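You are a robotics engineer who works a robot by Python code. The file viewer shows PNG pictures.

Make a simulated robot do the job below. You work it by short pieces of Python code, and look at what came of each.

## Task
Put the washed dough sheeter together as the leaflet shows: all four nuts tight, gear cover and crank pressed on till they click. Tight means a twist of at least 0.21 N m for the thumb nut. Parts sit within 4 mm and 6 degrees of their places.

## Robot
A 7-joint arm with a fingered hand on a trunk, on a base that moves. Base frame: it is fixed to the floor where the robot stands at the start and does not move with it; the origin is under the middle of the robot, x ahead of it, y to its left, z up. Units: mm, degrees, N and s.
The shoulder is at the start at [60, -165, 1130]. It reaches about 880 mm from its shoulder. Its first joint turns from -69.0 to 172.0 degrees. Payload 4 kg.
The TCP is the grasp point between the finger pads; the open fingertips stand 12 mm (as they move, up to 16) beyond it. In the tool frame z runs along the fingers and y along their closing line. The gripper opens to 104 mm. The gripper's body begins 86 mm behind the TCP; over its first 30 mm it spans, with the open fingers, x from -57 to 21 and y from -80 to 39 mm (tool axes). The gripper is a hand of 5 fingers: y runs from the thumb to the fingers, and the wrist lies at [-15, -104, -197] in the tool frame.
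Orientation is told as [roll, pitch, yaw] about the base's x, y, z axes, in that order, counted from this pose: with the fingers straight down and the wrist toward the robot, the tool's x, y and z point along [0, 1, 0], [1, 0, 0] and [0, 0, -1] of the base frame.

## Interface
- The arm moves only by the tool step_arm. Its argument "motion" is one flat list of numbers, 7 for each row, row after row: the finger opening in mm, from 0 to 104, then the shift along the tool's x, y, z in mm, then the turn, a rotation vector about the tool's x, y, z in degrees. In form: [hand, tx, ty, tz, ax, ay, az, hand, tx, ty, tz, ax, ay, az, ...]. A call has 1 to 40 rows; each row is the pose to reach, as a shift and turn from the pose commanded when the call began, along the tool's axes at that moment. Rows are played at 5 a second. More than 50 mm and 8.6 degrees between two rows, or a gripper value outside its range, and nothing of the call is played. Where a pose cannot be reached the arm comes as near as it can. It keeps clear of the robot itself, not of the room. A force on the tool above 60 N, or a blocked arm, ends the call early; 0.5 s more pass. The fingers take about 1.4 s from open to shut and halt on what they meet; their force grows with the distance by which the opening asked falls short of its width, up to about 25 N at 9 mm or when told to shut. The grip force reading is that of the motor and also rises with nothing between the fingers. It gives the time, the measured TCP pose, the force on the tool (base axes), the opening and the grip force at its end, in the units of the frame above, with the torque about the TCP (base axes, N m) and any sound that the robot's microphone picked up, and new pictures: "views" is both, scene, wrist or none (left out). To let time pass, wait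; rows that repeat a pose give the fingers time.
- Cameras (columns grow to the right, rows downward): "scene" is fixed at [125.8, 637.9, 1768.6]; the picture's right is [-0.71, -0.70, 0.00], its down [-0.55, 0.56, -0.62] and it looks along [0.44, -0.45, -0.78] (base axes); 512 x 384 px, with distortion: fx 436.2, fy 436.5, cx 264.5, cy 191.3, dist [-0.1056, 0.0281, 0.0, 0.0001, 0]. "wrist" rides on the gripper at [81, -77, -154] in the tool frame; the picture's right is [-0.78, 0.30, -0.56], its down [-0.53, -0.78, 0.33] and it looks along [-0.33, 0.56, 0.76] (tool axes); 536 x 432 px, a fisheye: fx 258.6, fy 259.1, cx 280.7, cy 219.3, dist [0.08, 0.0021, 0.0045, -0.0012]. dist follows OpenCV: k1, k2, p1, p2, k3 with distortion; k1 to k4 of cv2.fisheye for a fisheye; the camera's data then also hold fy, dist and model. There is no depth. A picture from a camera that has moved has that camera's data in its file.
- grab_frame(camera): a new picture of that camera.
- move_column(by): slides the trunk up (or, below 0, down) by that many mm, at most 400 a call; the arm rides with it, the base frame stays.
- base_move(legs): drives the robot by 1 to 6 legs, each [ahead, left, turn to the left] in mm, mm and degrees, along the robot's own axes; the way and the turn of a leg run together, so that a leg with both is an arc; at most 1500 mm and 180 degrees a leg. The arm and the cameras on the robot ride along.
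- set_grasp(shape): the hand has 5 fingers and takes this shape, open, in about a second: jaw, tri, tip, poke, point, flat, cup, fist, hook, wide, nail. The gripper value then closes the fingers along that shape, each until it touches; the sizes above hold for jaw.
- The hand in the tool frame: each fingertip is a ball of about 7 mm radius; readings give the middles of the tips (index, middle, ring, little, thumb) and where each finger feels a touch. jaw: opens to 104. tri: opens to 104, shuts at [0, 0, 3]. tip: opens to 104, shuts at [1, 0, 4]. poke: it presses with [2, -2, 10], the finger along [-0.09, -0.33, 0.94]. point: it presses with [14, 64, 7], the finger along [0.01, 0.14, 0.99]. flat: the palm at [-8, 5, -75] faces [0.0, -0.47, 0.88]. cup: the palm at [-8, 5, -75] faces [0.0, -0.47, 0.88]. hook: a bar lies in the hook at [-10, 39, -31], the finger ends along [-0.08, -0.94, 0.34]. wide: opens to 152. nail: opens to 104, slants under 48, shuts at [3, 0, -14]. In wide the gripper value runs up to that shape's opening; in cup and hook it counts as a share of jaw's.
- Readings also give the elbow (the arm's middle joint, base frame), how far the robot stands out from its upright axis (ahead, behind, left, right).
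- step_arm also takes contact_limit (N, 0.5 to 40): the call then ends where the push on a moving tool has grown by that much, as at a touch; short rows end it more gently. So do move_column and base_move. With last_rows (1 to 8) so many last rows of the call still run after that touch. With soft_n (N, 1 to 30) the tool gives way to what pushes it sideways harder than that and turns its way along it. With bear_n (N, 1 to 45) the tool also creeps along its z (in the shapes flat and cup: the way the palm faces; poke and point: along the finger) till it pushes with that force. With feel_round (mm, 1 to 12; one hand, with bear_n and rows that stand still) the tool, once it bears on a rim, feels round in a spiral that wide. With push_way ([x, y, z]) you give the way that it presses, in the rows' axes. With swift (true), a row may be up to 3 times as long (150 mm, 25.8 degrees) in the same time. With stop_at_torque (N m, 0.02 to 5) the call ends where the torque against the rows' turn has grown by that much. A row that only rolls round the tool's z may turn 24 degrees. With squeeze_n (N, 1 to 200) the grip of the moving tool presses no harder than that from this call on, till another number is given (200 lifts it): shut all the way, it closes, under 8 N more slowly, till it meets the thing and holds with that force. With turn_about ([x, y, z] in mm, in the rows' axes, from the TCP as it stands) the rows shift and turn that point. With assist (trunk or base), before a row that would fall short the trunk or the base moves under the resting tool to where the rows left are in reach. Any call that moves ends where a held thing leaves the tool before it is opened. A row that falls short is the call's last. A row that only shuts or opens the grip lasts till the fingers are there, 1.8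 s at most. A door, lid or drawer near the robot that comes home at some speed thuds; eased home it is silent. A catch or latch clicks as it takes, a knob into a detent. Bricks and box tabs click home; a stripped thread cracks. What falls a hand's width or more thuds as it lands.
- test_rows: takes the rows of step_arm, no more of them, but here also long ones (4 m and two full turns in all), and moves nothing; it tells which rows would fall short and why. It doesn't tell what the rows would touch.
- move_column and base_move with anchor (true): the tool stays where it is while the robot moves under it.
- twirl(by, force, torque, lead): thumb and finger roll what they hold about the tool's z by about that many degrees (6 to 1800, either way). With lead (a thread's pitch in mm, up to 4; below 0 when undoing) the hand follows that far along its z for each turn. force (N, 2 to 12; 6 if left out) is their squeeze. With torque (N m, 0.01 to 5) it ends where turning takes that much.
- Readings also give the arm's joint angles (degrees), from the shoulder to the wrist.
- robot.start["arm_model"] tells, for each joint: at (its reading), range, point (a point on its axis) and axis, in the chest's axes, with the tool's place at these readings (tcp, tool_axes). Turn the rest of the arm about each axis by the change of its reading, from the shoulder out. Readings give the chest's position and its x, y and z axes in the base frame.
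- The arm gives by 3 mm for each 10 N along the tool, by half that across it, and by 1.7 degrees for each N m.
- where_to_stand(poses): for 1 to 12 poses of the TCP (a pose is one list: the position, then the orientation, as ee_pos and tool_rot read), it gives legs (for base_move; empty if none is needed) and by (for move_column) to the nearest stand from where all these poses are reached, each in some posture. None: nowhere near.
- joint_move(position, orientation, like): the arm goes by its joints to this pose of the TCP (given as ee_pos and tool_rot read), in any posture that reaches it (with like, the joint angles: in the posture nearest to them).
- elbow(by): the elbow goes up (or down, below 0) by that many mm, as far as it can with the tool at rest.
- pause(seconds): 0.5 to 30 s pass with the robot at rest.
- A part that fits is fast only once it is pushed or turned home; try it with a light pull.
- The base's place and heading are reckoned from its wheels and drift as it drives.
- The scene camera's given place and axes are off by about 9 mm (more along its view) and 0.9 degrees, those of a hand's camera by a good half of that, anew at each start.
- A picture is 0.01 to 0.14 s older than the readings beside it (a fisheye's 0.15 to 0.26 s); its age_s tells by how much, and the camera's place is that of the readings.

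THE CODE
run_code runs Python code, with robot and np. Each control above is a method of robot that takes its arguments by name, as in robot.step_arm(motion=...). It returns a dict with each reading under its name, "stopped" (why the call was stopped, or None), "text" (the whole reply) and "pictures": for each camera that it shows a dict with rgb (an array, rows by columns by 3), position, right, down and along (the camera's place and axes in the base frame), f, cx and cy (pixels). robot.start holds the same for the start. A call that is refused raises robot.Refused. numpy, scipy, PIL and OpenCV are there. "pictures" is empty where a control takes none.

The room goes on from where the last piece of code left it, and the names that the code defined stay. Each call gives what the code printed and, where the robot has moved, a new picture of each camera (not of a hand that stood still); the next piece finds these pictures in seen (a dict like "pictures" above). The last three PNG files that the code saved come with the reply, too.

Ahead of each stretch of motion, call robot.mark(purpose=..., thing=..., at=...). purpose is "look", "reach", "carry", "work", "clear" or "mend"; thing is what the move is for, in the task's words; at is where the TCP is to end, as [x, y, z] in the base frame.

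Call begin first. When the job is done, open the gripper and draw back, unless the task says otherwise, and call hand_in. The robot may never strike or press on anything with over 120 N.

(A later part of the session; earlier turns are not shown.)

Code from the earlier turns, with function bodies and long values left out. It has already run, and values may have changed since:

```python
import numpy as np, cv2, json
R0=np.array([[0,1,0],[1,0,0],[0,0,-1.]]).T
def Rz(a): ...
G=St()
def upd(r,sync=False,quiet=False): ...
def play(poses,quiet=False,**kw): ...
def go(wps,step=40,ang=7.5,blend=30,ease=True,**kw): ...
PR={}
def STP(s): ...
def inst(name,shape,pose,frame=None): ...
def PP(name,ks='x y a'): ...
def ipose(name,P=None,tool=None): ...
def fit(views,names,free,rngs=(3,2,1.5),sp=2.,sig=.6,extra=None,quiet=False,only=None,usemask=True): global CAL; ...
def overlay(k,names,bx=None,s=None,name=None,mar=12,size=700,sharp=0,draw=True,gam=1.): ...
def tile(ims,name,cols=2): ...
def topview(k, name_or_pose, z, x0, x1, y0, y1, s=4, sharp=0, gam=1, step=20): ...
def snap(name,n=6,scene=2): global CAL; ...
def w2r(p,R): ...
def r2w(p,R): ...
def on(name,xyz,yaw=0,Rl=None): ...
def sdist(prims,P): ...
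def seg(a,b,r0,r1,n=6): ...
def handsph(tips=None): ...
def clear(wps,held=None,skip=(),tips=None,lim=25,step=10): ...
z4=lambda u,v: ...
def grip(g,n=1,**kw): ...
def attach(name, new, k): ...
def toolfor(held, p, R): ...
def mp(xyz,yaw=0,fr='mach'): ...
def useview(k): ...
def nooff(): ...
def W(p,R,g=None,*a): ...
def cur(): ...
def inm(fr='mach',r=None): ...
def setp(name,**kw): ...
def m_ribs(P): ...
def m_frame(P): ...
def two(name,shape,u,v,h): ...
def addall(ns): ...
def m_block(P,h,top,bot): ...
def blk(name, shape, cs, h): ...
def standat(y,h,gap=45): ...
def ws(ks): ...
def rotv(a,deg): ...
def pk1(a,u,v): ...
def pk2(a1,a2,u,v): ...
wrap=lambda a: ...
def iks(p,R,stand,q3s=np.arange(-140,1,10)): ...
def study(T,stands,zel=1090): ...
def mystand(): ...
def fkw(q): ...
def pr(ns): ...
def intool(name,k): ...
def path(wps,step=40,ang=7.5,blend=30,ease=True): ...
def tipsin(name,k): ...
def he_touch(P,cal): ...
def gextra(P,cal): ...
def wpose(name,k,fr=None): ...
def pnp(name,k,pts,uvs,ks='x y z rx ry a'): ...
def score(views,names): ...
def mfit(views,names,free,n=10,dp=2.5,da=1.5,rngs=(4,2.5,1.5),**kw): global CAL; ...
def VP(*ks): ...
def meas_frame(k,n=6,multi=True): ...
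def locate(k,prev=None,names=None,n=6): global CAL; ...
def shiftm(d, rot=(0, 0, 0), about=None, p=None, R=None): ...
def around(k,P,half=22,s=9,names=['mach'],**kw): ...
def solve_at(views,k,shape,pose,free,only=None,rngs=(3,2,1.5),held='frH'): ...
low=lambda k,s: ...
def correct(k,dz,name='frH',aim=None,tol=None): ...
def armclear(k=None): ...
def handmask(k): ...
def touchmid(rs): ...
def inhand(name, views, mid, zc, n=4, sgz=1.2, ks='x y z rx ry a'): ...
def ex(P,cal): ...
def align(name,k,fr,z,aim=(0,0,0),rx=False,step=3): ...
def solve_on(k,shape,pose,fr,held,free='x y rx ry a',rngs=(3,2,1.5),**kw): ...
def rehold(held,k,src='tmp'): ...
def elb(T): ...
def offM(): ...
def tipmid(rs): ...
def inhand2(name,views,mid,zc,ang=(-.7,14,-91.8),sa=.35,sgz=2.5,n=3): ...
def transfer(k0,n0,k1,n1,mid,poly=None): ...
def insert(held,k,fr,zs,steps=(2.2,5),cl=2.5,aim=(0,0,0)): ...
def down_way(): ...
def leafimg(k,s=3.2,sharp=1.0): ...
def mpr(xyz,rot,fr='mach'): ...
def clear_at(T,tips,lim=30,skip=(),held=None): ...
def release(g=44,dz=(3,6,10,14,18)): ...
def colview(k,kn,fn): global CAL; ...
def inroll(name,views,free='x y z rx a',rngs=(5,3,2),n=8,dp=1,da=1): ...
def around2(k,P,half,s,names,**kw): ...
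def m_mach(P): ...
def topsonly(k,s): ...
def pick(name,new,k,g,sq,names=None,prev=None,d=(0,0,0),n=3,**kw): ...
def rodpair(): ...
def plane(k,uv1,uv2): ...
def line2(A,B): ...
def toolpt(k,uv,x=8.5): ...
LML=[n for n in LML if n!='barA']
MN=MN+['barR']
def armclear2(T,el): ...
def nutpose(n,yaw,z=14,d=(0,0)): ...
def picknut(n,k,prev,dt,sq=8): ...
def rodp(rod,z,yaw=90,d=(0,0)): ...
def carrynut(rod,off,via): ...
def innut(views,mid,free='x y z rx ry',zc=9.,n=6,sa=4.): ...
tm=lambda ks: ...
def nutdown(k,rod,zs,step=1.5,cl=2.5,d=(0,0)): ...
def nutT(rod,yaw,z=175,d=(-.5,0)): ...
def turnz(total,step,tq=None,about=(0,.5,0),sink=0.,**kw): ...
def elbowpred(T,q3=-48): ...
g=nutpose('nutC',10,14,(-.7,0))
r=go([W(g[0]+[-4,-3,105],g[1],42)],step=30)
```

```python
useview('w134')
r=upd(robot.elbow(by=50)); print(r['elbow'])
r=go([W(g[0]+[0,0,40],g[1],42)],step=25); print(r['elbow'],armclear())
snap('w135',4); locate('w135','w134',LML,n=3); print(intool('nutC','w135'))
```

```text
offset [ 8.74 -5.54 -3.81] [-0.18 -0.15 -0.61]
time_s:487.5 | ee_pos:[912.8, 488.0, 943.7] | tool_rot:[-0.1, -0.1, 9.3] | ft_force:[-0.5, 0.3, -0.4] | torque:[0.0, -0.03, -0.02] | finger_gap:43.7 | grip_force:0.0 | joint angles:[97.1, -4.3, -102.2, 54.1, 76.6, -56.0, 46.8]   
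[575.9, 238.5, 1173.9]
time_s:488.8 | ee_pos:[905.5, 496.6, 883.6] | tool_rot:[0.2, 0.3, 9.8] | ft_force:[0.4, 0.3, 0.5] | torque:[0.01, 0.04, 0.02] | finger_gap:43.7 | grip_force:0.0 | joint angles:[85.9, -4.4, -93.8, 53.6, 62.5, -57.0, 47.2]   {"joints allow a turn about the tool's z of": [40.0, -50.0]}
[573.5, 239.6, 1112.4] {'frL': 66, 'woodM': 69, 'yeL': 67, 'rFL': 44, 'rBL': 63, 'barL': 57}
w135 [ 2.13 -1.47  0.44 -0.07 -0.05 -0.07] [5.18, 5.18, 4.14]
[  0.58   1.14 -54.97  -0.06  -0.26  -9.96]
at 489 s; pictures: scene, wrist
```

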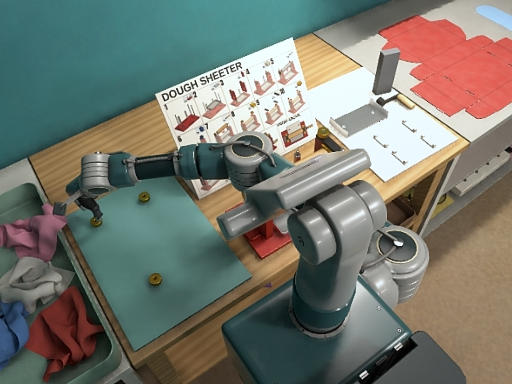

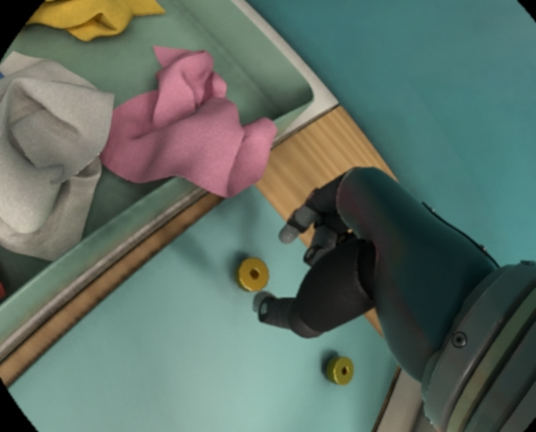

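```python
useview('w135')
r=go([W(*g,42)],step=12,contact_limit=4); print(r['elbow'],armclear())
snap('w136',4); locate('w136','w135',LML,n=3); print(intool('nutC','w136')); print(tipsin('nutC','w136'))
tile([around2('w136',ipose('nutC')[0]+[0,0,8],50,6,['nutC'])],'a.png')
```

```text
offset [ 8.5  -6.13 -2.85] [-0.12  0.11 -0.66]
time_s:491.0 | ee_pos:[906.6, 495.7, 842.4] | tool_rot:[-0.2, -0.1, 9.8] | ft_force:[-0.3, -0.1, 0.9] | torque:[0.03, 0.0, -0.02] | finger_gap:43.7 | grip_force:0.0 | joint angles:[80.7, -5.2, -92.2, 51.3, 57.0, -55.1, 47.0]   {"joints allow a turn about the tool's z of": [40.0, -50.0]}
[575.1, 244.1, 1080.2] {'frL': 36, 'blL': 58, 'woodM': 38, 'yeL': 36, 'rFL': 15, 'rBL': 39, 'barL': 27}
w136 [ 1.51 -1.8  -1.5   0.1  -0.08 -0.1 ] [5.01, 5.01, 3.86]
[ -0.75   1.49 -12.35   0.07   0.22  -9.91]
[[ 28.4    3.16   8.85]
 [ -1.26 -10.55  59.05]
 [ -1.72 -27.27  67.57]
 [ -0.4  -37.88  75.09]
 [-27.79  -5.24   8.95]]
at 491 s; pictures: scene, wrist, a.png
```

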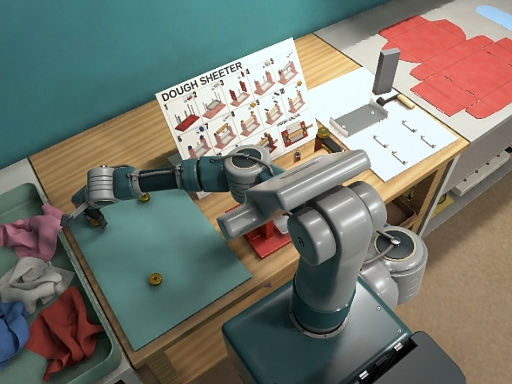

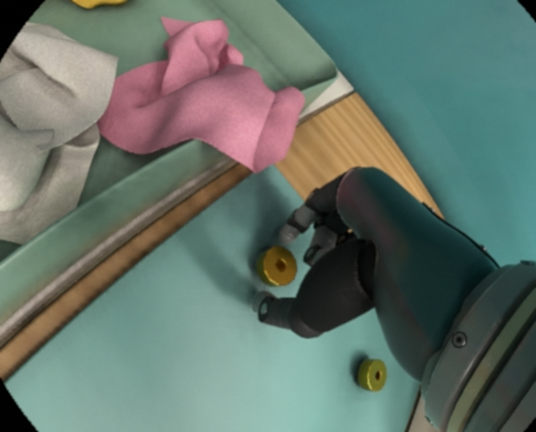

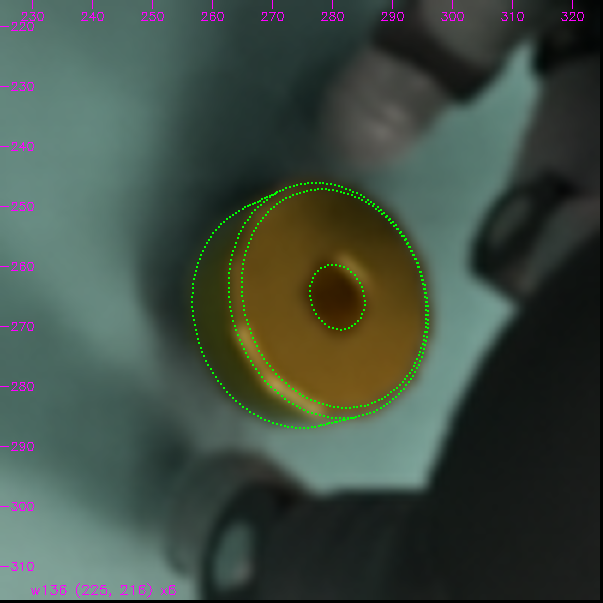

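```python
r=picknut('nutC','w137','w136',(1.0,-.8,-1.2))
print(r.get('touch'),armclear())
tile([around2('w137',ipose('nutCg')[0]+[0,0,8],50,6,['nH'])],'a.png')
```

```text
time_s:492.7 | ee_pos:[906.6, 496.4, 845.1] | tool_rot:[-0.2, -0.1, 9.9] | ft_force:[-0.4, 1.1, 0.2] | torque:[0.02, 0.03, 0.0] | finger_gap:26.0 | grip_force:7.8 | joint angles:[80.9, -5.1, -92.2, 51.9, 56.9, -55.4, 47.3]   {'mean force': [0.15, 0.23, -0.15], 'touch': [[-0.3, 14.1, 3.9], None, None, None, [-1.4, -15.5, 2.3]], "joints allow a turn about the tool's z of": [40.0, -50.0]}
[[-0.2, 17.7, 4.5], [-8.1, -4.6, -54.4], [-25.1, -6.6, -62.5], [-36.3, -7.9, -68.6], [0.0, -19.7, 2.0]]
w137 [ 0.98 -1.19 -1.8   0.1  -0.03 -0.12] [5.09, 5.09]
nutCg.x=909.18(0.31) nutCg.y=491.87(0.30)
{'w137': (129, 0.5)}
[-0.43, -1.89, -14.37]
[[-0.3, 14.1, 3.9], None, None, None, [-1.4, -15.5, 2.3]] {'frL': 37, 'blL': 59, 'woodM': 39, 'yeL': 37, 'rFL': 16, 'rBL': 42, 'barL': 28}
at 493 s; pictures: scene, wrist, a.png
```

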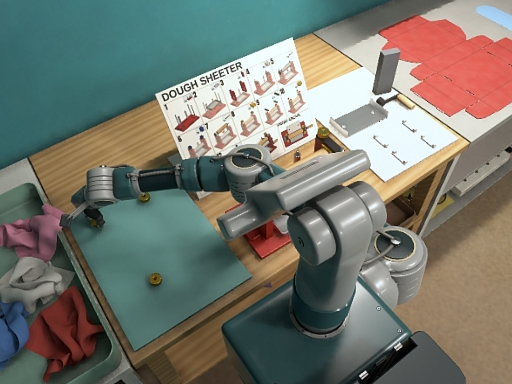

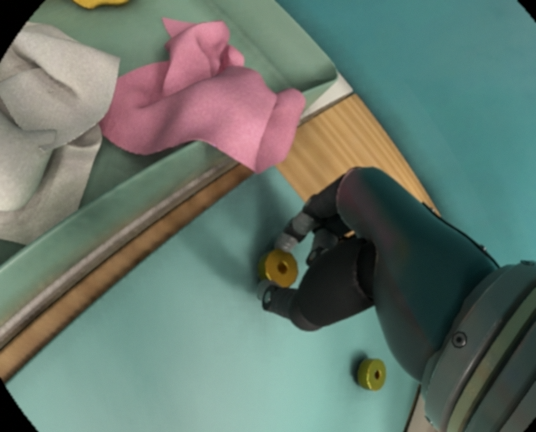

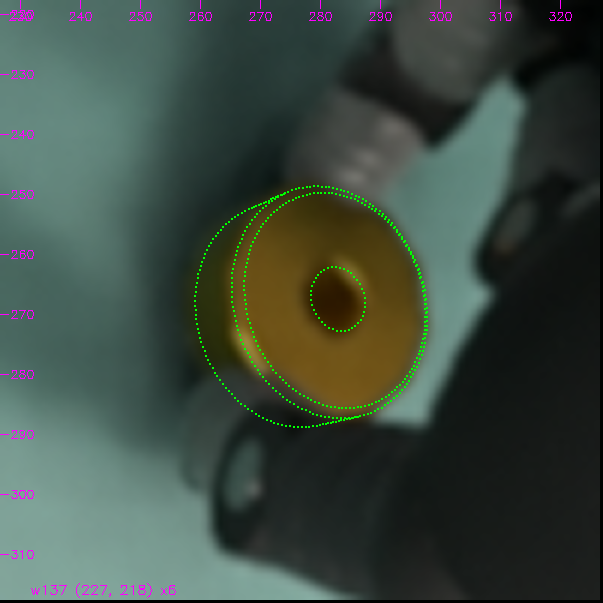

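```python
r=carrynut('rFR',(-1,0,1.5),[([800,400,1020],Rz(18)@R0),([665,240,1060],Rz(38)@R0)])
print(r['elbow'],r.get('touch'))
snap('w138',4); locate('w138','w131',MN,n=5)
t=r['fingertips']; innut(['w138'],(t[0][1]+t[4][1])/2)
print(wpose('nH','w138','rFR'))
tile([around2('w138',ipose('rFR')[0]+[0,0,185],45,7,['nH','rFR','barR']),around2('w138',ipose('rFR')[0]+[0,0,185],45,7,['nH','rFR','barR'],draw=False,gam=.7)],'a.png')
```

```text
clearance {'rFR/fing': (15.1, '75/75'), 'rFR/thumb': (17.0, '75/75'), 'rFR/held': (7.6, '75/75')}
every row is in reach
fingertips at the last pose, as now be 25
time_s:498.9 | ee_pos:[521.3, -4.9, 1029.4] | tool_rot:[0.2, 0.0, 78.1] | ft_force:[0.0, 0.1, -0.9] | torque:[0.01, 0.02, -0.01] | finger_gap:24.5 | grip_force:8.2 | joint angles:[81.7, 88.0, -65.6, 97.9, 128.0, -96.0, -71.0]   {'touch': [[-1.9, 13.8, 4.1], None, None, None, [-1.7, -13.8, 2.7]], "joints allow a turn about the tool's z of": [150.0, -40.0]}
[205.4, -86.5, 1140.6] [[-1.9, 13.8, 4.1], None, None, None, [-1.7, -13.8, 2.7]]
w138 [-1.13 -1.   -0.62 -0.25  0.04 -0.16] [4.98, 4.98, 4.98, 4.98, 4.97]
nH.x=-0.87(0.52) nH.y=-2.44(0.60) nH.z=-13.61(0.68) nH.rx=0.43(2.04) nH.ry=0.40(2.29)
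{'w138': (115, 0.34)}
scores [np.float32(5.03), np.float32(5.0), np.float32(5.0), np.float32(4.99), np.float32(4.98), np.float32(4.87)]
[  1.5   -1.24 181.41   0.63   0.67  89.35]
at 499 s; pictures: scene, wrist, a.png
```

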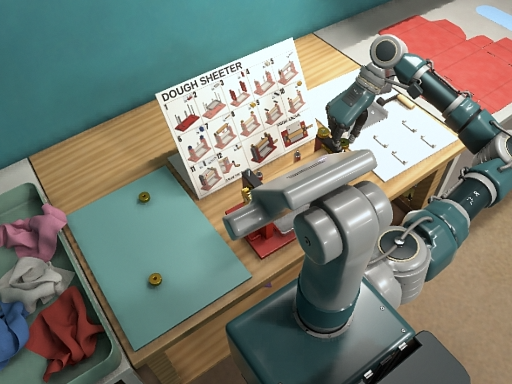

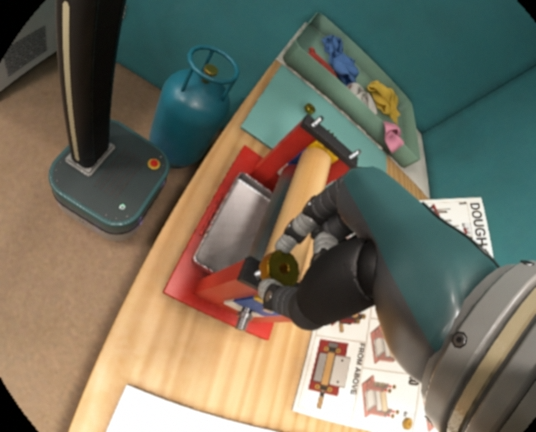

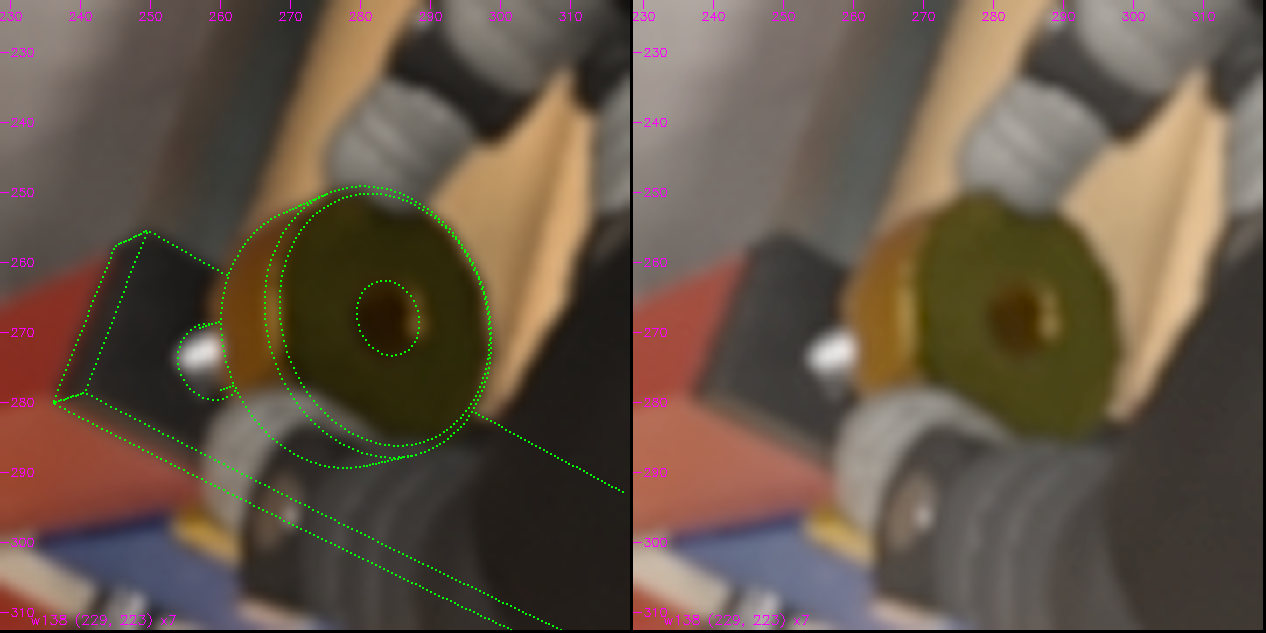

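```python
setp('nH',x=-.7,y=-2.1,z=-13.6,rx=0,ry=0)
r=nutdown('w138','rFR',(180,159))
snap('w139',4); locate('w139','w138',MN,n=3)
t=r['fingertips']; print(t,r.get('touch')); print(wpose('nH','w139','rFR'))
tile([around2('w139',ipose('rFR')[0]+[0,0,175],45,7,['nH','rFR','barR']),around2('w139',ipose('rFR')[0]+[0,0,175],45,7,['nH','rFR','barR'],draw=False,gam=.7)],'a.png')
```

```text
offset [-0.14 -0.9  -1.85] [-0.22  0.26 -0.65]
time_s:500.4 | ee_pos:[521.9, -2.5, 1027.5] | tool_rot:[-0.1, -0.4, 78.6] | ft_force:[-0.2, -0.8, 0.3] | torque:[0.02, 0.02, -0.02] | finger_gap:24.5 | grip_force:8.4 | joint angles:[81.2, 88.3, -65.8, 98.2, 128.4, -95.4, -71.8] | STOP: stopped in row 5: the force on the tool changed by as much as was asked; the commanded pose now lies on the row's line, as far along as the tool got {'touch': [[-1.7, 13.1, 4.5], None, None, None, [-1.4, -13.3, 3.4]], "joints allow a turn about the tool's z of": [150.0, -40.0], 'stopped in row 5': "the force on the tool changed by as much as was asked; the commanded pose now lies on the row's line, as far along as the tool got"}
w139 [-2.43 -0.43 -0.74 -0.17  0.11 -0.16] [4.97, 4.97, 4.92]
[[-0.2, 17.7, 4.5], [-7.8, -2.8, -59.3], [-25.0, -3.4, -65.4], [-36.9, -5.3, -71.5], [0.2, -18.7, 1.9]] [[-1.7, 13.1, 4.5], None, None, None, [-1.4, -13.3, 3.4]]
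[  0.57   0.82 178.72  -0.02  -0.18  89.85]
at 500 s; pictures: scene, wrist, a.png
```

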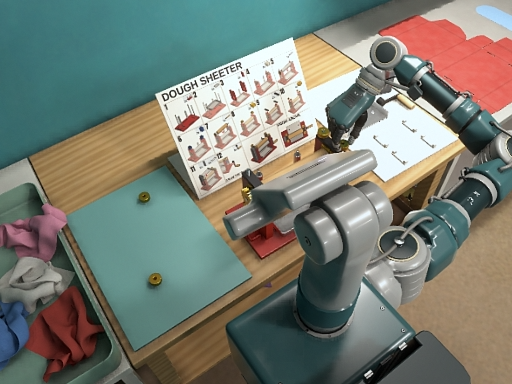

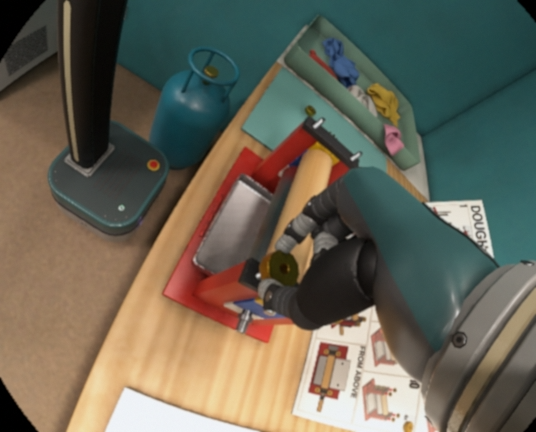

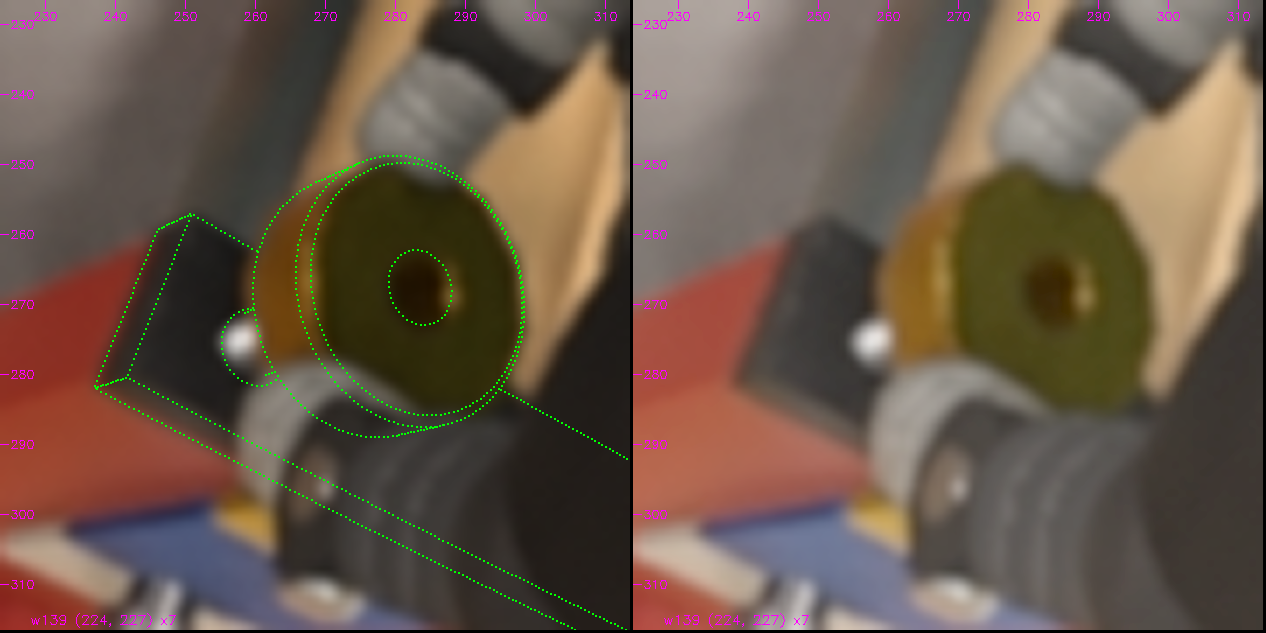

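```python
setp('nH',z=-14.0)
fit(['w139'],['nH'],PP('nH','x y'),rngs=(3,2)); print(wpose('nH','w139','rFR'))
r=nutdown('w139','rFR',(178,159),step=1.2,cl=3.)
snap('w140',4); locate('w140','w139',MN,n=3)
t=r['fingertips']; print(t,r.get('touch')); print(wpose('nH','w140','rFR'))
tile([around2('w140',ipose('rFR')[0]+[0,0,175],45,7,['nH','rFR','barR']),around2('w140',ipose('rFR')[0]+[0,0,175],45,7,['nH','rFR','barR'],draw=False,gam=.7)],'a.png')
```

```text
nH.x=-0.86(0.30) nH.y=-2.47(0.27)
{'w139': (126, 0.59)}
[  0.95   0.66 178.32  -0.02  -0.18  89.85]
offset [-2.9  -0.48 -1.23] [-0.2   0.12 -0.15]
time_s:503.5 | ee_pos:[518.8, -2.8, 1014.7] | tool_rot:[-0.1, -0.4, 78.5] | ft_force:[0.3, -2.0, 1.1] | torque:[-0.03, 0.01, -0.04] | finger_gap:23.5 | grip_force:8.1 | joint angles:[79.9, 89.1, -66.5, 99.0, 128.3, -93.7, -73.1] | STOP: stopped in row 13: the force on the tool changed by as much as was asked; the commanded pose now lies on the row's line, as far along as the tool got {'touch': [[-0.8, 11.6, 3.2], None, None, None, [-2.6, -13.7, 3.0]], "joints allow a turn about the tool's z of": [150.0, -40.0], 'stopped in row 13': "the force on the tool changed by as much as was asked; the commanded pose now lies on the row's line, as far along as the tool got"}
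w140 [-1.81  0.14  0.47 -0.24  0.06 -0.12] [5.02, 5.02, 4.28]
[[0.8, 17.3, 3.5], [-7.8, -2.8, -59.3], [-25.0, -3.4, -65.4], [-36.9, -5.3, -71.5], [0.8, -18.7, 3.3]] [[-0.8, 11.6, 3.2], None, None, None, [-2.6, -13.7, 3.0]]
[ -0.87   0.63 166.9   -0.07  -0.15  89.8 ]
at 504 s; pictures: scene, wrist, a.png
```

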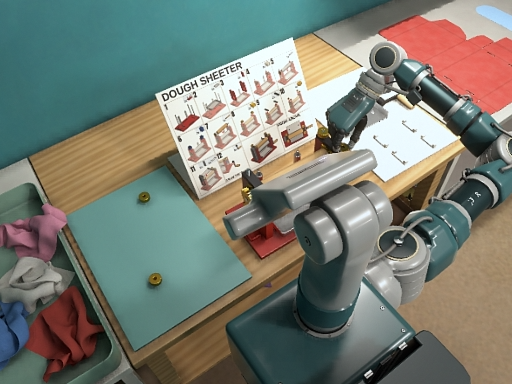

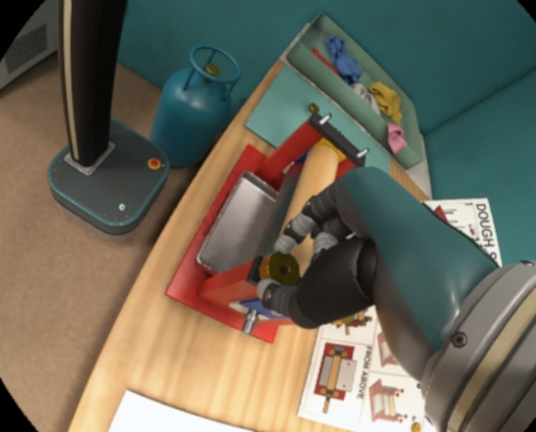

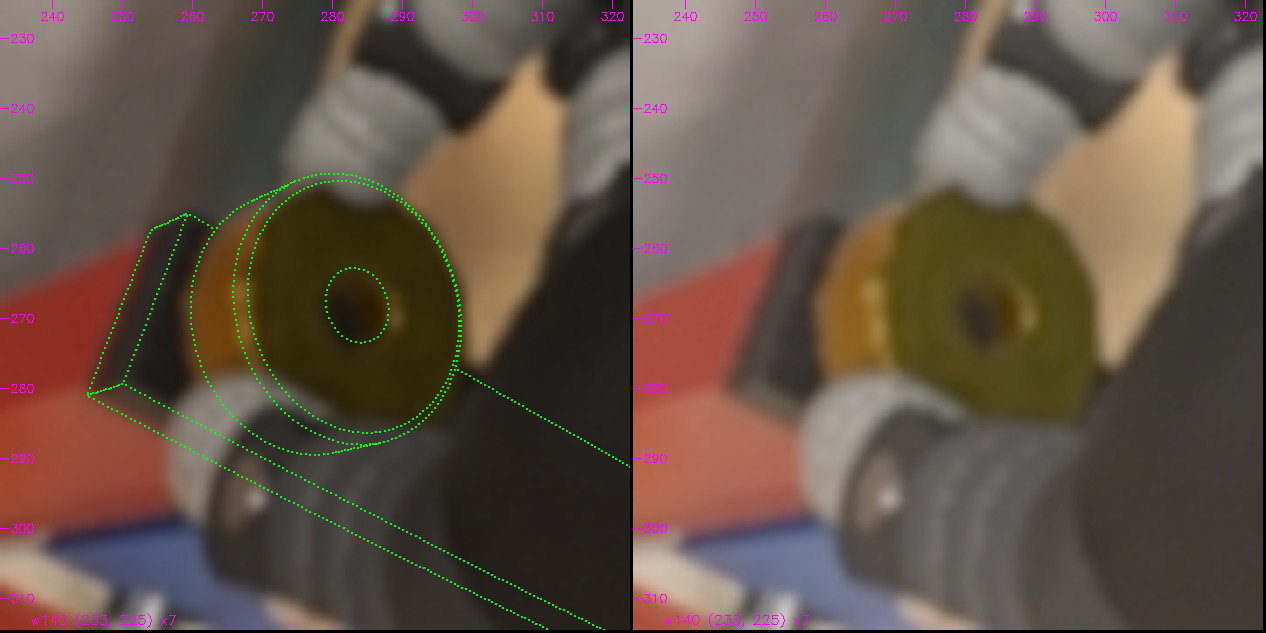

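```python
useview('w140')
print(intool('rFR','w140'))
inst('nFR','nut',[0,0,166,0,0,0],'rFR'); G.scene=[n for n in G.scene if n!='nH']+['nFR']
T=nutT('rFR',90,179.6,(0.2,0)); q=W(*T,34); print(G.R.T@(q[0]-G.p))
robot.mark(purpose='work',thing='thumb nut',at=list(map(float,q[0]-[0,0,5])))
r=play([(G.p,G.R,34),q,q])
r=upd(robot.twirl(by=450,force=6,lead=1.25),sync=True); print(r['text'][-300:])
snap('w141',4); locate('w141','w140',MN,n=3); mfit(['w141'],['nFR'],['nFR.z'],n=4,dp=2); print(intool('nFR','w141'))
tile([around2('w141',ipose('rFR')[0]+[0,0,175],45,7,['nFR','rFR','barR']),around2('w141',ipose('rFR')[0]+[0,0,175],45,7,['nFR','rFR','barR'],draw=False,gam=.7)],'a.png')
```

```text
offset [-1.6   0.16  0.14] [-0.24  0.08 -0.09]
[  -1.94   -3.14 -180.9    -0.15    0.07  -89.8 ]
[-3.16 -1.47  1.29]
time_s:505.4 | ee_pos:[522.4, -5.4, 1013.3] | tool_rot:[0.0, -0.1, 79.0] | ft_force:[0.2, 0.6, 0.8] | torque:[0.0, -0.03, -0.01] | finger_gap:35.0 | grip_force:0.0 | joint angles:[79.8, 88.3, -66.5, 98.1, 127.8, -94.2, -73.6]   {"joints allow a turn about the tool's z of": [150.0, -40.0]}
time_s:532.1 | ee_pos:[521.8, -6.2, 1012.0] | tool_rot:[0.0, -0.1, 79.0] | ft_force:[-0.3, 0.0, -0.7] | torque:[0.03, -0.01, -0.02] | finger_gap:32.9 | grip_force:0.1 | joint angles:[79.6, 88.3, -66.5, 98.1, 127.7, -94.1, -73.8]   {'mean force': [-0.25, -0.17, 0.1], 'fingers rolled': 450.0, 'strokes': 12}
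138.4]
trunk travel left (down, up): [-632.0, 278.0]
robot x, y, heading: [205.6, 426.7, -10.2]
stands out: [450.0, 240.0, 240.0, 568.0]
chest position: [206.7, 423.3, 1136.6]
chest axes: [[0.9843, -0.1768, -0.0013], [0.1768, 0.9842, 0.0041], [0.0006, -0.0043, 1.0]]
fingers rolled: 450.0
strokes: 12
w141 [-1.43  0.34 -0.23 -0.19  0.04 -0.13] [4.89, 4.88, 4.85]
nFR.z=165.08(0.30)
{'w141': (144, 0.59)}
scores [np.float32(4.11), np.float32(4.11), np.float32(4.11), np.float32(4.11)]
[  0.01   0.22 -12.77   0.12   0.04 -90.32]
at 532 s; pictures: scene, wrist, a.png
```

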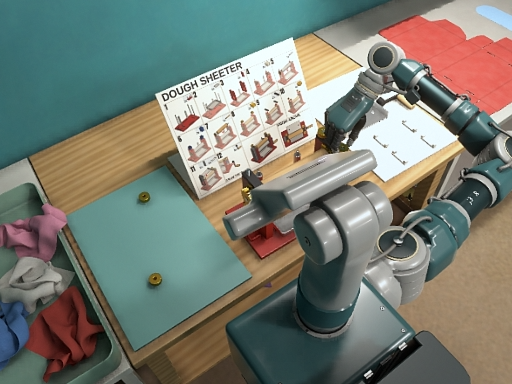

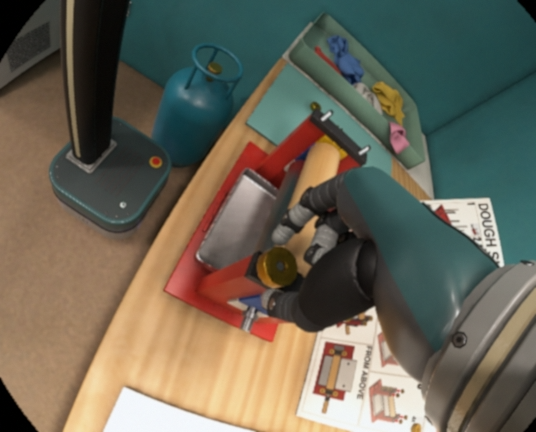

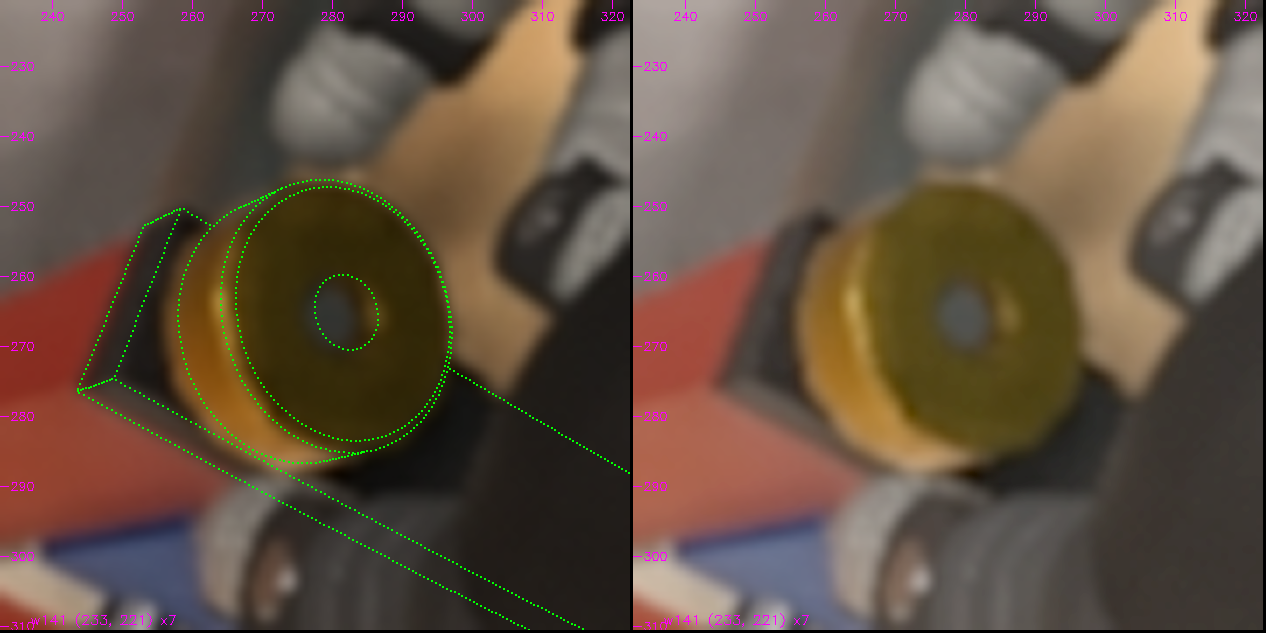

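```python
r=upd(robot.twirl(by=900,force=8,torque=0.08,lead=1.25),sync=True); print(r['text'][-300:])
snap('w142',4); locate('w142','w141',MN,n=3); mfit(['w142'],['nFR'],['nFR.z'],n=4,dp=2); print(intool('nFR','w142'))
tile([around2('w142',ipose('rFR')[0]+[0,0,175],45,7,['nFR','rFR','barR']),around2('w142',ipose('rFR')[0]+[0,0,175],45,7,['nFR','rFR','barR'],draw=False,gam=.7)],'a.png')
```

```text
time_s:554.8 | ee_pos:[523.7, -6.0, 1012.4] | tool_rot:[-0.1, -0.1, 79.0] | ft_force:[0.9, 0.1, 0.2] | torque:[0.03, 0.01, 0.0] | finger_gap:32.9 | grip_force:0.0 | joint angles:[79.5, 88.4, -66.6, 98.2, 127.7, -93.9, -73.9] | STOP: the twist at the wrist rose to the torque asked for {'mean force': [-0.37, -0.78, 0.02], 'fingers rolled': 410.0, 'strokes': 10}
 y, heading: [205.7, 426.7, -10.2]
stands out: [451.0, 240.0, 240.0, 568.0]
chest position: [206.8, 423.3, 1136.6]
chest axes: [[0.9842, -0.1768, -0.0014], [0.1768, 0.9842, 0.0041], [0.0006, -0.0043, 1.0]]
fingers rolled: 410.0
strokes: 10
stopped: the twist at the wrist rose to the torque asked for
w142 [-2.72  0.41 -1.12 -0.2   0.03 -0.14] [4.86, 4.86, 4.78]
nFR.z=163.58(0.31)
{'w142': (141, 0.57)}
scores [np.float32(3.96), np.float32(3.96), np.float32(3.95), np.float32(2.49)]
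[ -0.28   0.21 -13.25   0.12   0.08 -90.33]
at 555 s; pictures: scene, wrist, a.png
```

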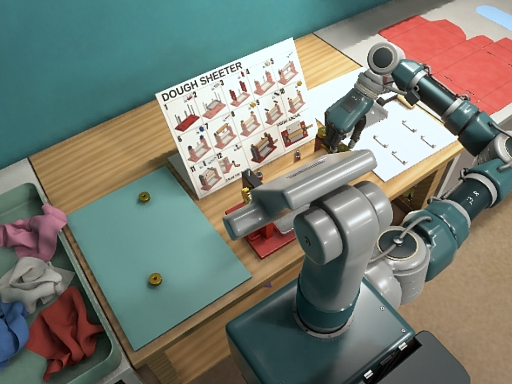

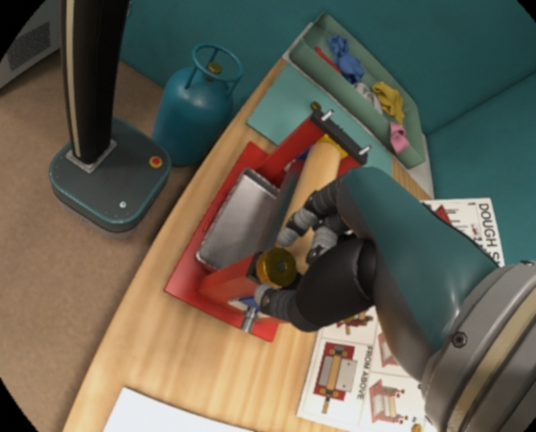

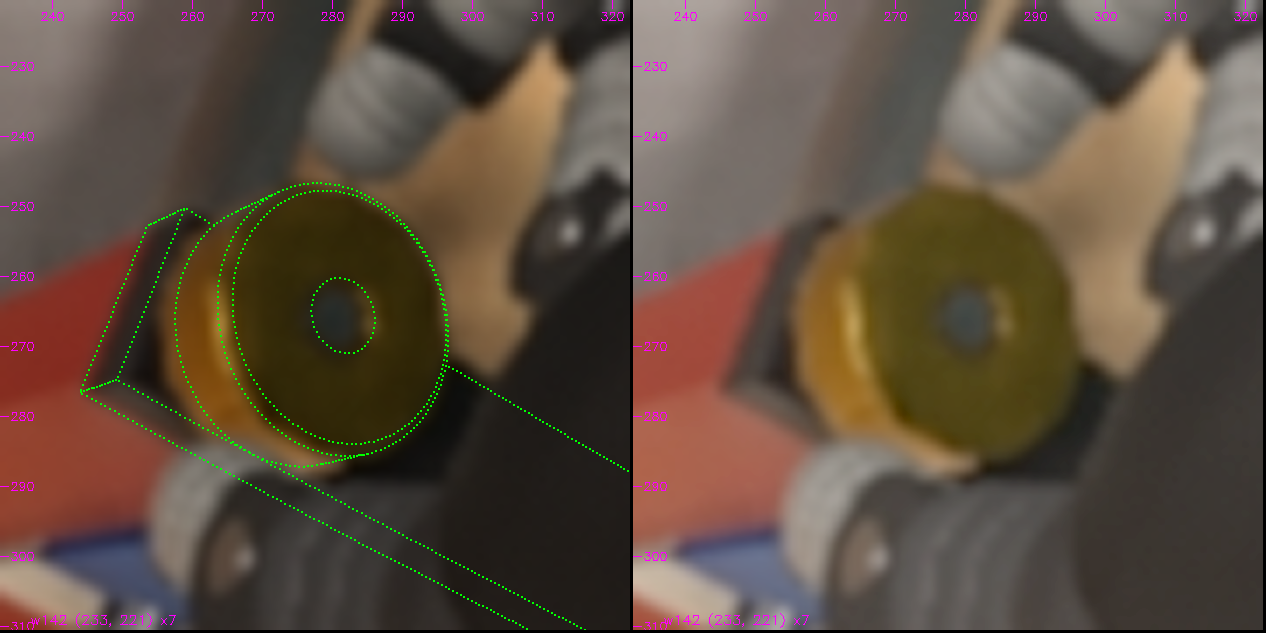

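```python
def tighten(dt=(0,0,1.2),sq=22,tq=.28,total=100):
    q=(G.p+G.R@np.array(dt,float),G.R.copy(),14)
    r=play([(q[0],q[1],G.grip),q,q,q],squeeze_n=sq)
    if r['grip_force']<.8*sq: r=grip(14,2)
    print(r['fingertips'][0],r['fingertips'][4])
    r=turnz(total,2.5,tq); print(r['fingertips'][0],r['fingertips'][4]); return r
r=tighten((0,-.5,1.3))
```

```text
time_s:556.6 | ee_pos:[521.0, -6.1, 1008.9] | tool_rot:[0.0, -0.1, 79.3] | ft_force:[-2.3, 0.5, 1.0] | torque:[0.03, 0.02, 0.05] | finger_gap:23.0 | grip_force:22.1 | joint angles:[79.3, 88.4, -66.8, 98.1, 127.7, -93.8, -74.3]   {'mean force': [-2.75, 1.13, -0.27], 'touch': [[-2.3, 16.2, 3.3], None, None, None, [-0.7, -13.5, 2.3]], "joints allow a turn about the tool's z of": [150.0, -40.0]}
[0.1, 19.5, 4.0] [0.5, -18.2, 2.4]
time_s:560.8 | ee_pos:[524.0, 3.5, 1007.6] | tool_rot:[0.2, -0.2, 53.1] | ft_force:[1.3, 14.3, -3.6] | torque:[0.01, 0.08, 0.09] | finger_gap:18.6 | grip_force:22.5 | joint angles:[77.2, 97.0, -66.6, 107.6, 124.1, -76.5, -52.8] | STOP: stopped in row 12: the torque grew by the amount asked; the commanded pose is now the measured one {'touch': [[-0.9, 7.3, 0.9], None, None, None, None], "joints allow a turn about the tool's z of": [130.0, -70.0], 'stopped in row 12': 'the torque grew by the amount asked; the commanded pose is now the measured one'}
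[0.7, 10.1, 2.1] [12.2, 9.4, -8.0]
at 561 s; pictures: scene, wrist
```

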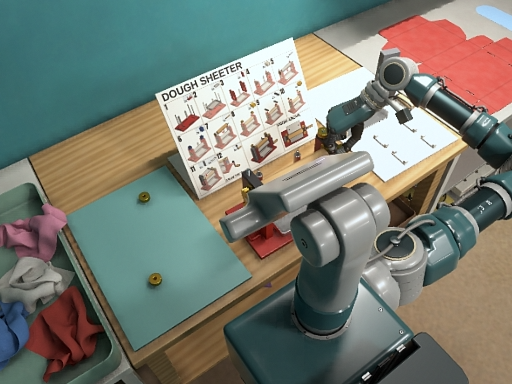

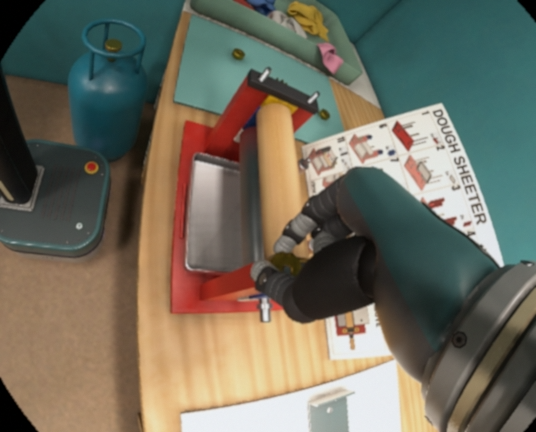

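```python
useview('w142')
T=nutT('rFR',64,183,(0,0)); q=W(*T,46); print(G.R.T@(q[0]-G.p))
robot.mark(purpose='mend',thing='thumb nut',at=list(map(float,q[0])))
r=play([(G.p+[0,0,1.5],G.R,46),(G.p+[0,0,4],G.R,46),((G.p+q[0])/2+[0,0,3],q[1],46),q,q,q])
print(r['fingertips'])
snap('w143',4); locate('w143','w142',MN,n=4); print(intool('nFR','w143'))
tile([overlay('w143',MN+['nFR'],s=2),around2('w143',ipose('rFR')[0]+[0,0,175],45,5,['nFR','rFR','barR'])],'a.png')
```

```text
offset [-3.25  1.52 -1.62] [-0.21  0.06 -0.06]
[ -5.38  -8.1  -11.02]
time_s:562.5 | ee_pos:[520.9, -11.6, 1019.9] | tool_rot:[0.0, -0.3, 51.8] | ft_force:[-0.3, 1.1, -0.7] | torque:[0.0, 0.0, 0.0] | finger_gap:46.8 | grip_force:0.0 | joint angles:[77.9, 97.1, -65.0, 105.6, 124.1, -78.7, -52.5]   {'mean force': [-0.3, 0.21, 0.17], "joints allow a turn about the tool's z of": [120.0, -60.0]}
[[0.0, 30.2, 4.0], [-8.7, -4.2, -48.1], [-24.9, -8.2, -55.5], [-37.2, -7.7, -62.2], [-0.3, -30.3, 2.7]]
w143 [-2.51 -1.26 -0.18 -0.11  0.09 -0.12] [5.35, 5.35, 5.35, 4.74]
[  7.96   4.15 -21.6   -0.16   0.1  -63.04]
at 562 s; pictures: scene, wrist, a.png
```

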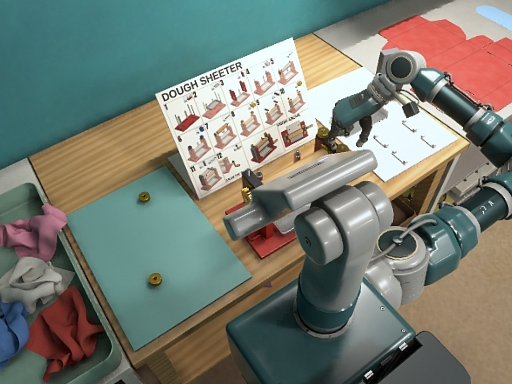

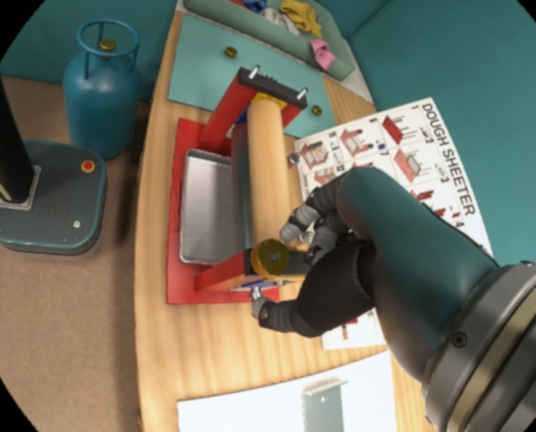

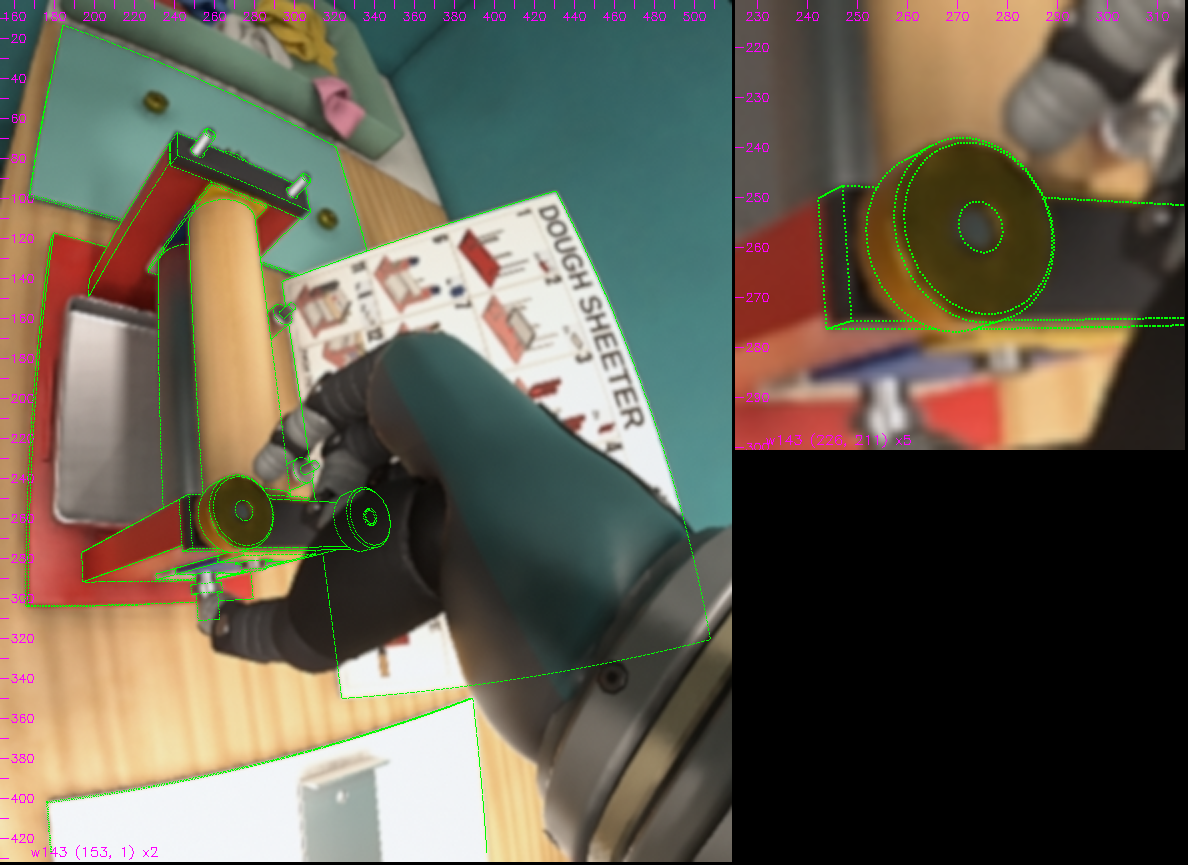

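```python
useview('w143'); PR['nFR.z']=162.5
T=nutT('rFR',66,175.3,(-.2,-.4)); q=W(*T,46); print(G.R.T@(q[0]-G.p))
robot.mark(purpose='work',thing='thumb nut',at=list(map(float,q[0])))
r=play([(q[0]+[0,0,6],q[1],46),(q[0]+[0,0,1],q[1],36),(q[0],q[1],36),(q[0],q[1],36)])
snap('w144',4); locate('w144','w143',MN,n=3); print(intool('rFR','w144'),r['fingertips'])
```

```text
offset [-4.96 -7.35  0.53] [-0.08 -0.06 -1.02]
[3.77 7.68 9.89]
time_s:563.7 | ee_pos:[522.8, -5.2, 1009.7] | tool_rot:[0.0, 0.1, 54.6] | ft_force:[-0.5, -0.5, 0.4] | torque:[-0.01, 0.03, 0.03] | finger_gap:35.4 | grip_force:0.1 | joint angles:[77.0, 96.3, -65.7, 106.3, 124.1, -78.5, -54.3]   {"joints allow a turn about the tool's z of": [130.0, -60.0]}
w144 [-2.28 -0.6  -0.16 -0.09  0.18 -0.04] [5.24, 5.24, 5.19]
[   0.91   -0.15 -175.04    0.19   -0.19  -65.94] [[0.6, 25.9, 3.8], [-8.7, -4.2, -48.1], [-25.3, -6.7, -55.1], [-35.9, -8.1, -61.8], [-0.3, -25.7, 2.7]]
at 564 s; pictures: scene, wrist
```

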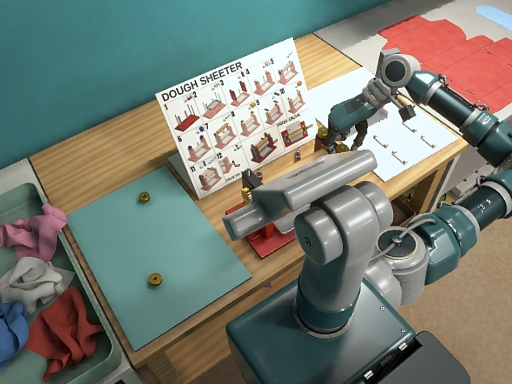

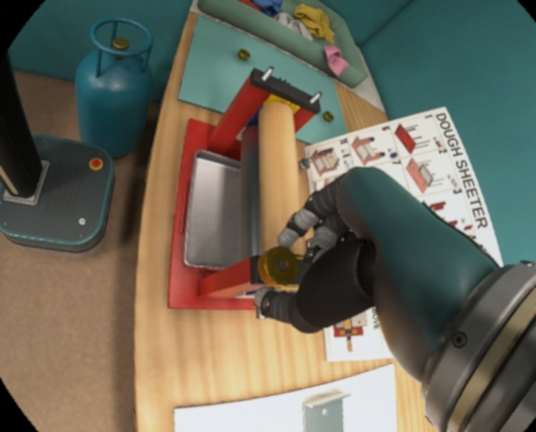

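```python
def tighten(dt=(0,0,1.2),sq=18,tq=.23,total=80,step=2.):
    q=(G.p+G.R@np.array(dt,float),G.R.copy(),16)
    r=play([(q[0],q[1],G.grip),q,q,q],squeeze_n=sq)
    if r['grip_force']<.8*sq: r=grip(16,2)
    print(r['fingertips'][0],r['fingertips'][4],G.R.T@np.array(r.get('mean force',r['ft_force'])))
    r=turnz(total,step,tq); print(r['fingertips'][0],r['fingertips'][4],G.R.T@np.array(r['ft_force'])); return r
r=tighten((-1.7,.6,0))
```

```text
time_s:565.4 | ee_pos:[525.4, -5.5, 1009.7] | tool_rot:[0.0, 0.1, 54.6] | ft_force:[0.0, -0.6, 0.2] | torque:[-0.03, -0.02, -0.04] | finger_gap:23.0 | grip_force:17.7 | joint angles:[77.0, 95.9, -65.6, 106.1, 123.9, -78.5, -54.1]   {'mean force': [0.01, -0.9, 0.06], 'touch': [[1.3, 13.9, 3.7], None, None, None, [0.3, -14.8, 3.0]], "joints allow a turn about the tool's z of": [130.0, -60.0]}
[-0.2, 18.0, 4.5] [0.8, -18.1, 3.5] [-0.52 -0.74 -0.06]
time_s:568.7 | ee_pos:[525.3, -5.6, 1009.8] | tool_rot:[0.0, -0.3, 36.4] | ft_force:[1.2, 1.1, 0.1] | torque:[-0.03, 0.01, 0.21] | finger_gap:22.1 | grip_force:18.0 | joint angles:[75.5, 101.4, -65.0, 112.9, 118.1, -67.9, -36.7] | STOP: stopped in row 11: the torque grew by the amount asked; the commanded pose is now the measured one {'touch': [[-0.5, 14.1, 4.1], None, None, None, [-1.8, -13.8, 3.0]], "joints allow a turn about the tool's z of": [110.0, -80.0], 'stopped in row 11': 'the torque grew by the amount asked; the commanded pose is now the measured one'}
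[1.8, 18.0, 4.1] [-1.8, -19.0, 2.9] [ 0.17  1.62 -0.09]
at 569 s; pictures: scene, wrist
```

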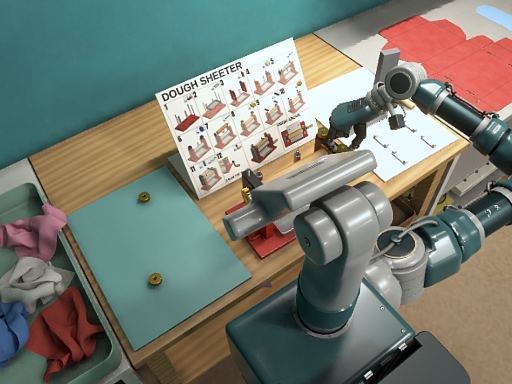

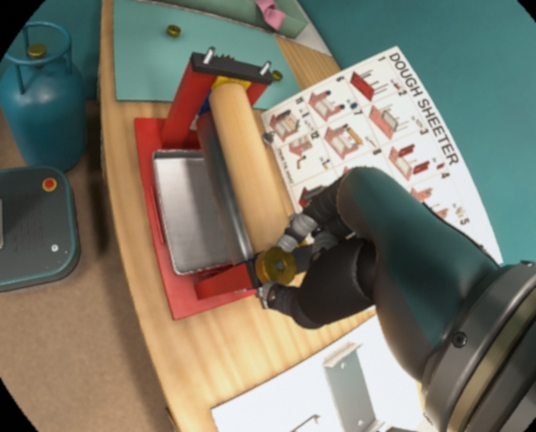

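```python
def topup(goal=.265,maxn=8,d=2.5):
    for i in range(maxn):
        r=turnz(d,1.3,quiet=True); t=r['fingertips']; tq=r['torque'][2]
        print(r['tool_rot'][2],tq,t[0],t[4],np.round(G.R.T@np.array(r['ft_force']),1))
        if tq>=goal and t[0][0]-t[4][0]>4.2 or t[4][0]>2.5: break
    return r
r=topup()
```

```text
33.9 0.33 [-0.7, 17.8, 3.5] [-1.8, -19.0, 2.9] [ 0.   1.2 -1. ]
31.8 0.39 [-0.7, 17.8, 3.5] [-0.5, -18.9, 2.9] [-0.8  0.1 -0.6]
29.1 0.38 [-0.7, 17.8, 3.5] [-0.5, -18.9, 2.9] [-1.2  1.8 -1.1]
26.8 0.4 [-0.7, 17.8, 3.5] [-0.5, -18.9, 2.9] [0.3 1.2 0.5]
24.1 0.42 [-0.7, 17.8, 3.5] [-0.5, -18.9, 2.9] [-0.8  1.7 -0.6]
21.7 0.43 [-0.7, 17.8, 3.5] [-2.5, -18.6, 2.3] [ 1.5  1.6 -0.5]
19.4 0.44 [-0.7, 17.8, 3.5] [-2.5, -18.6, 2.3] [0.7 2.2 0.2]
16.9 0.48 [-0.7, 17.8, 3.5] [-3.2, -18.9, 2.7] [-0.7  1.8  0.5]
at 574 s; pictures: scene, wrist
```

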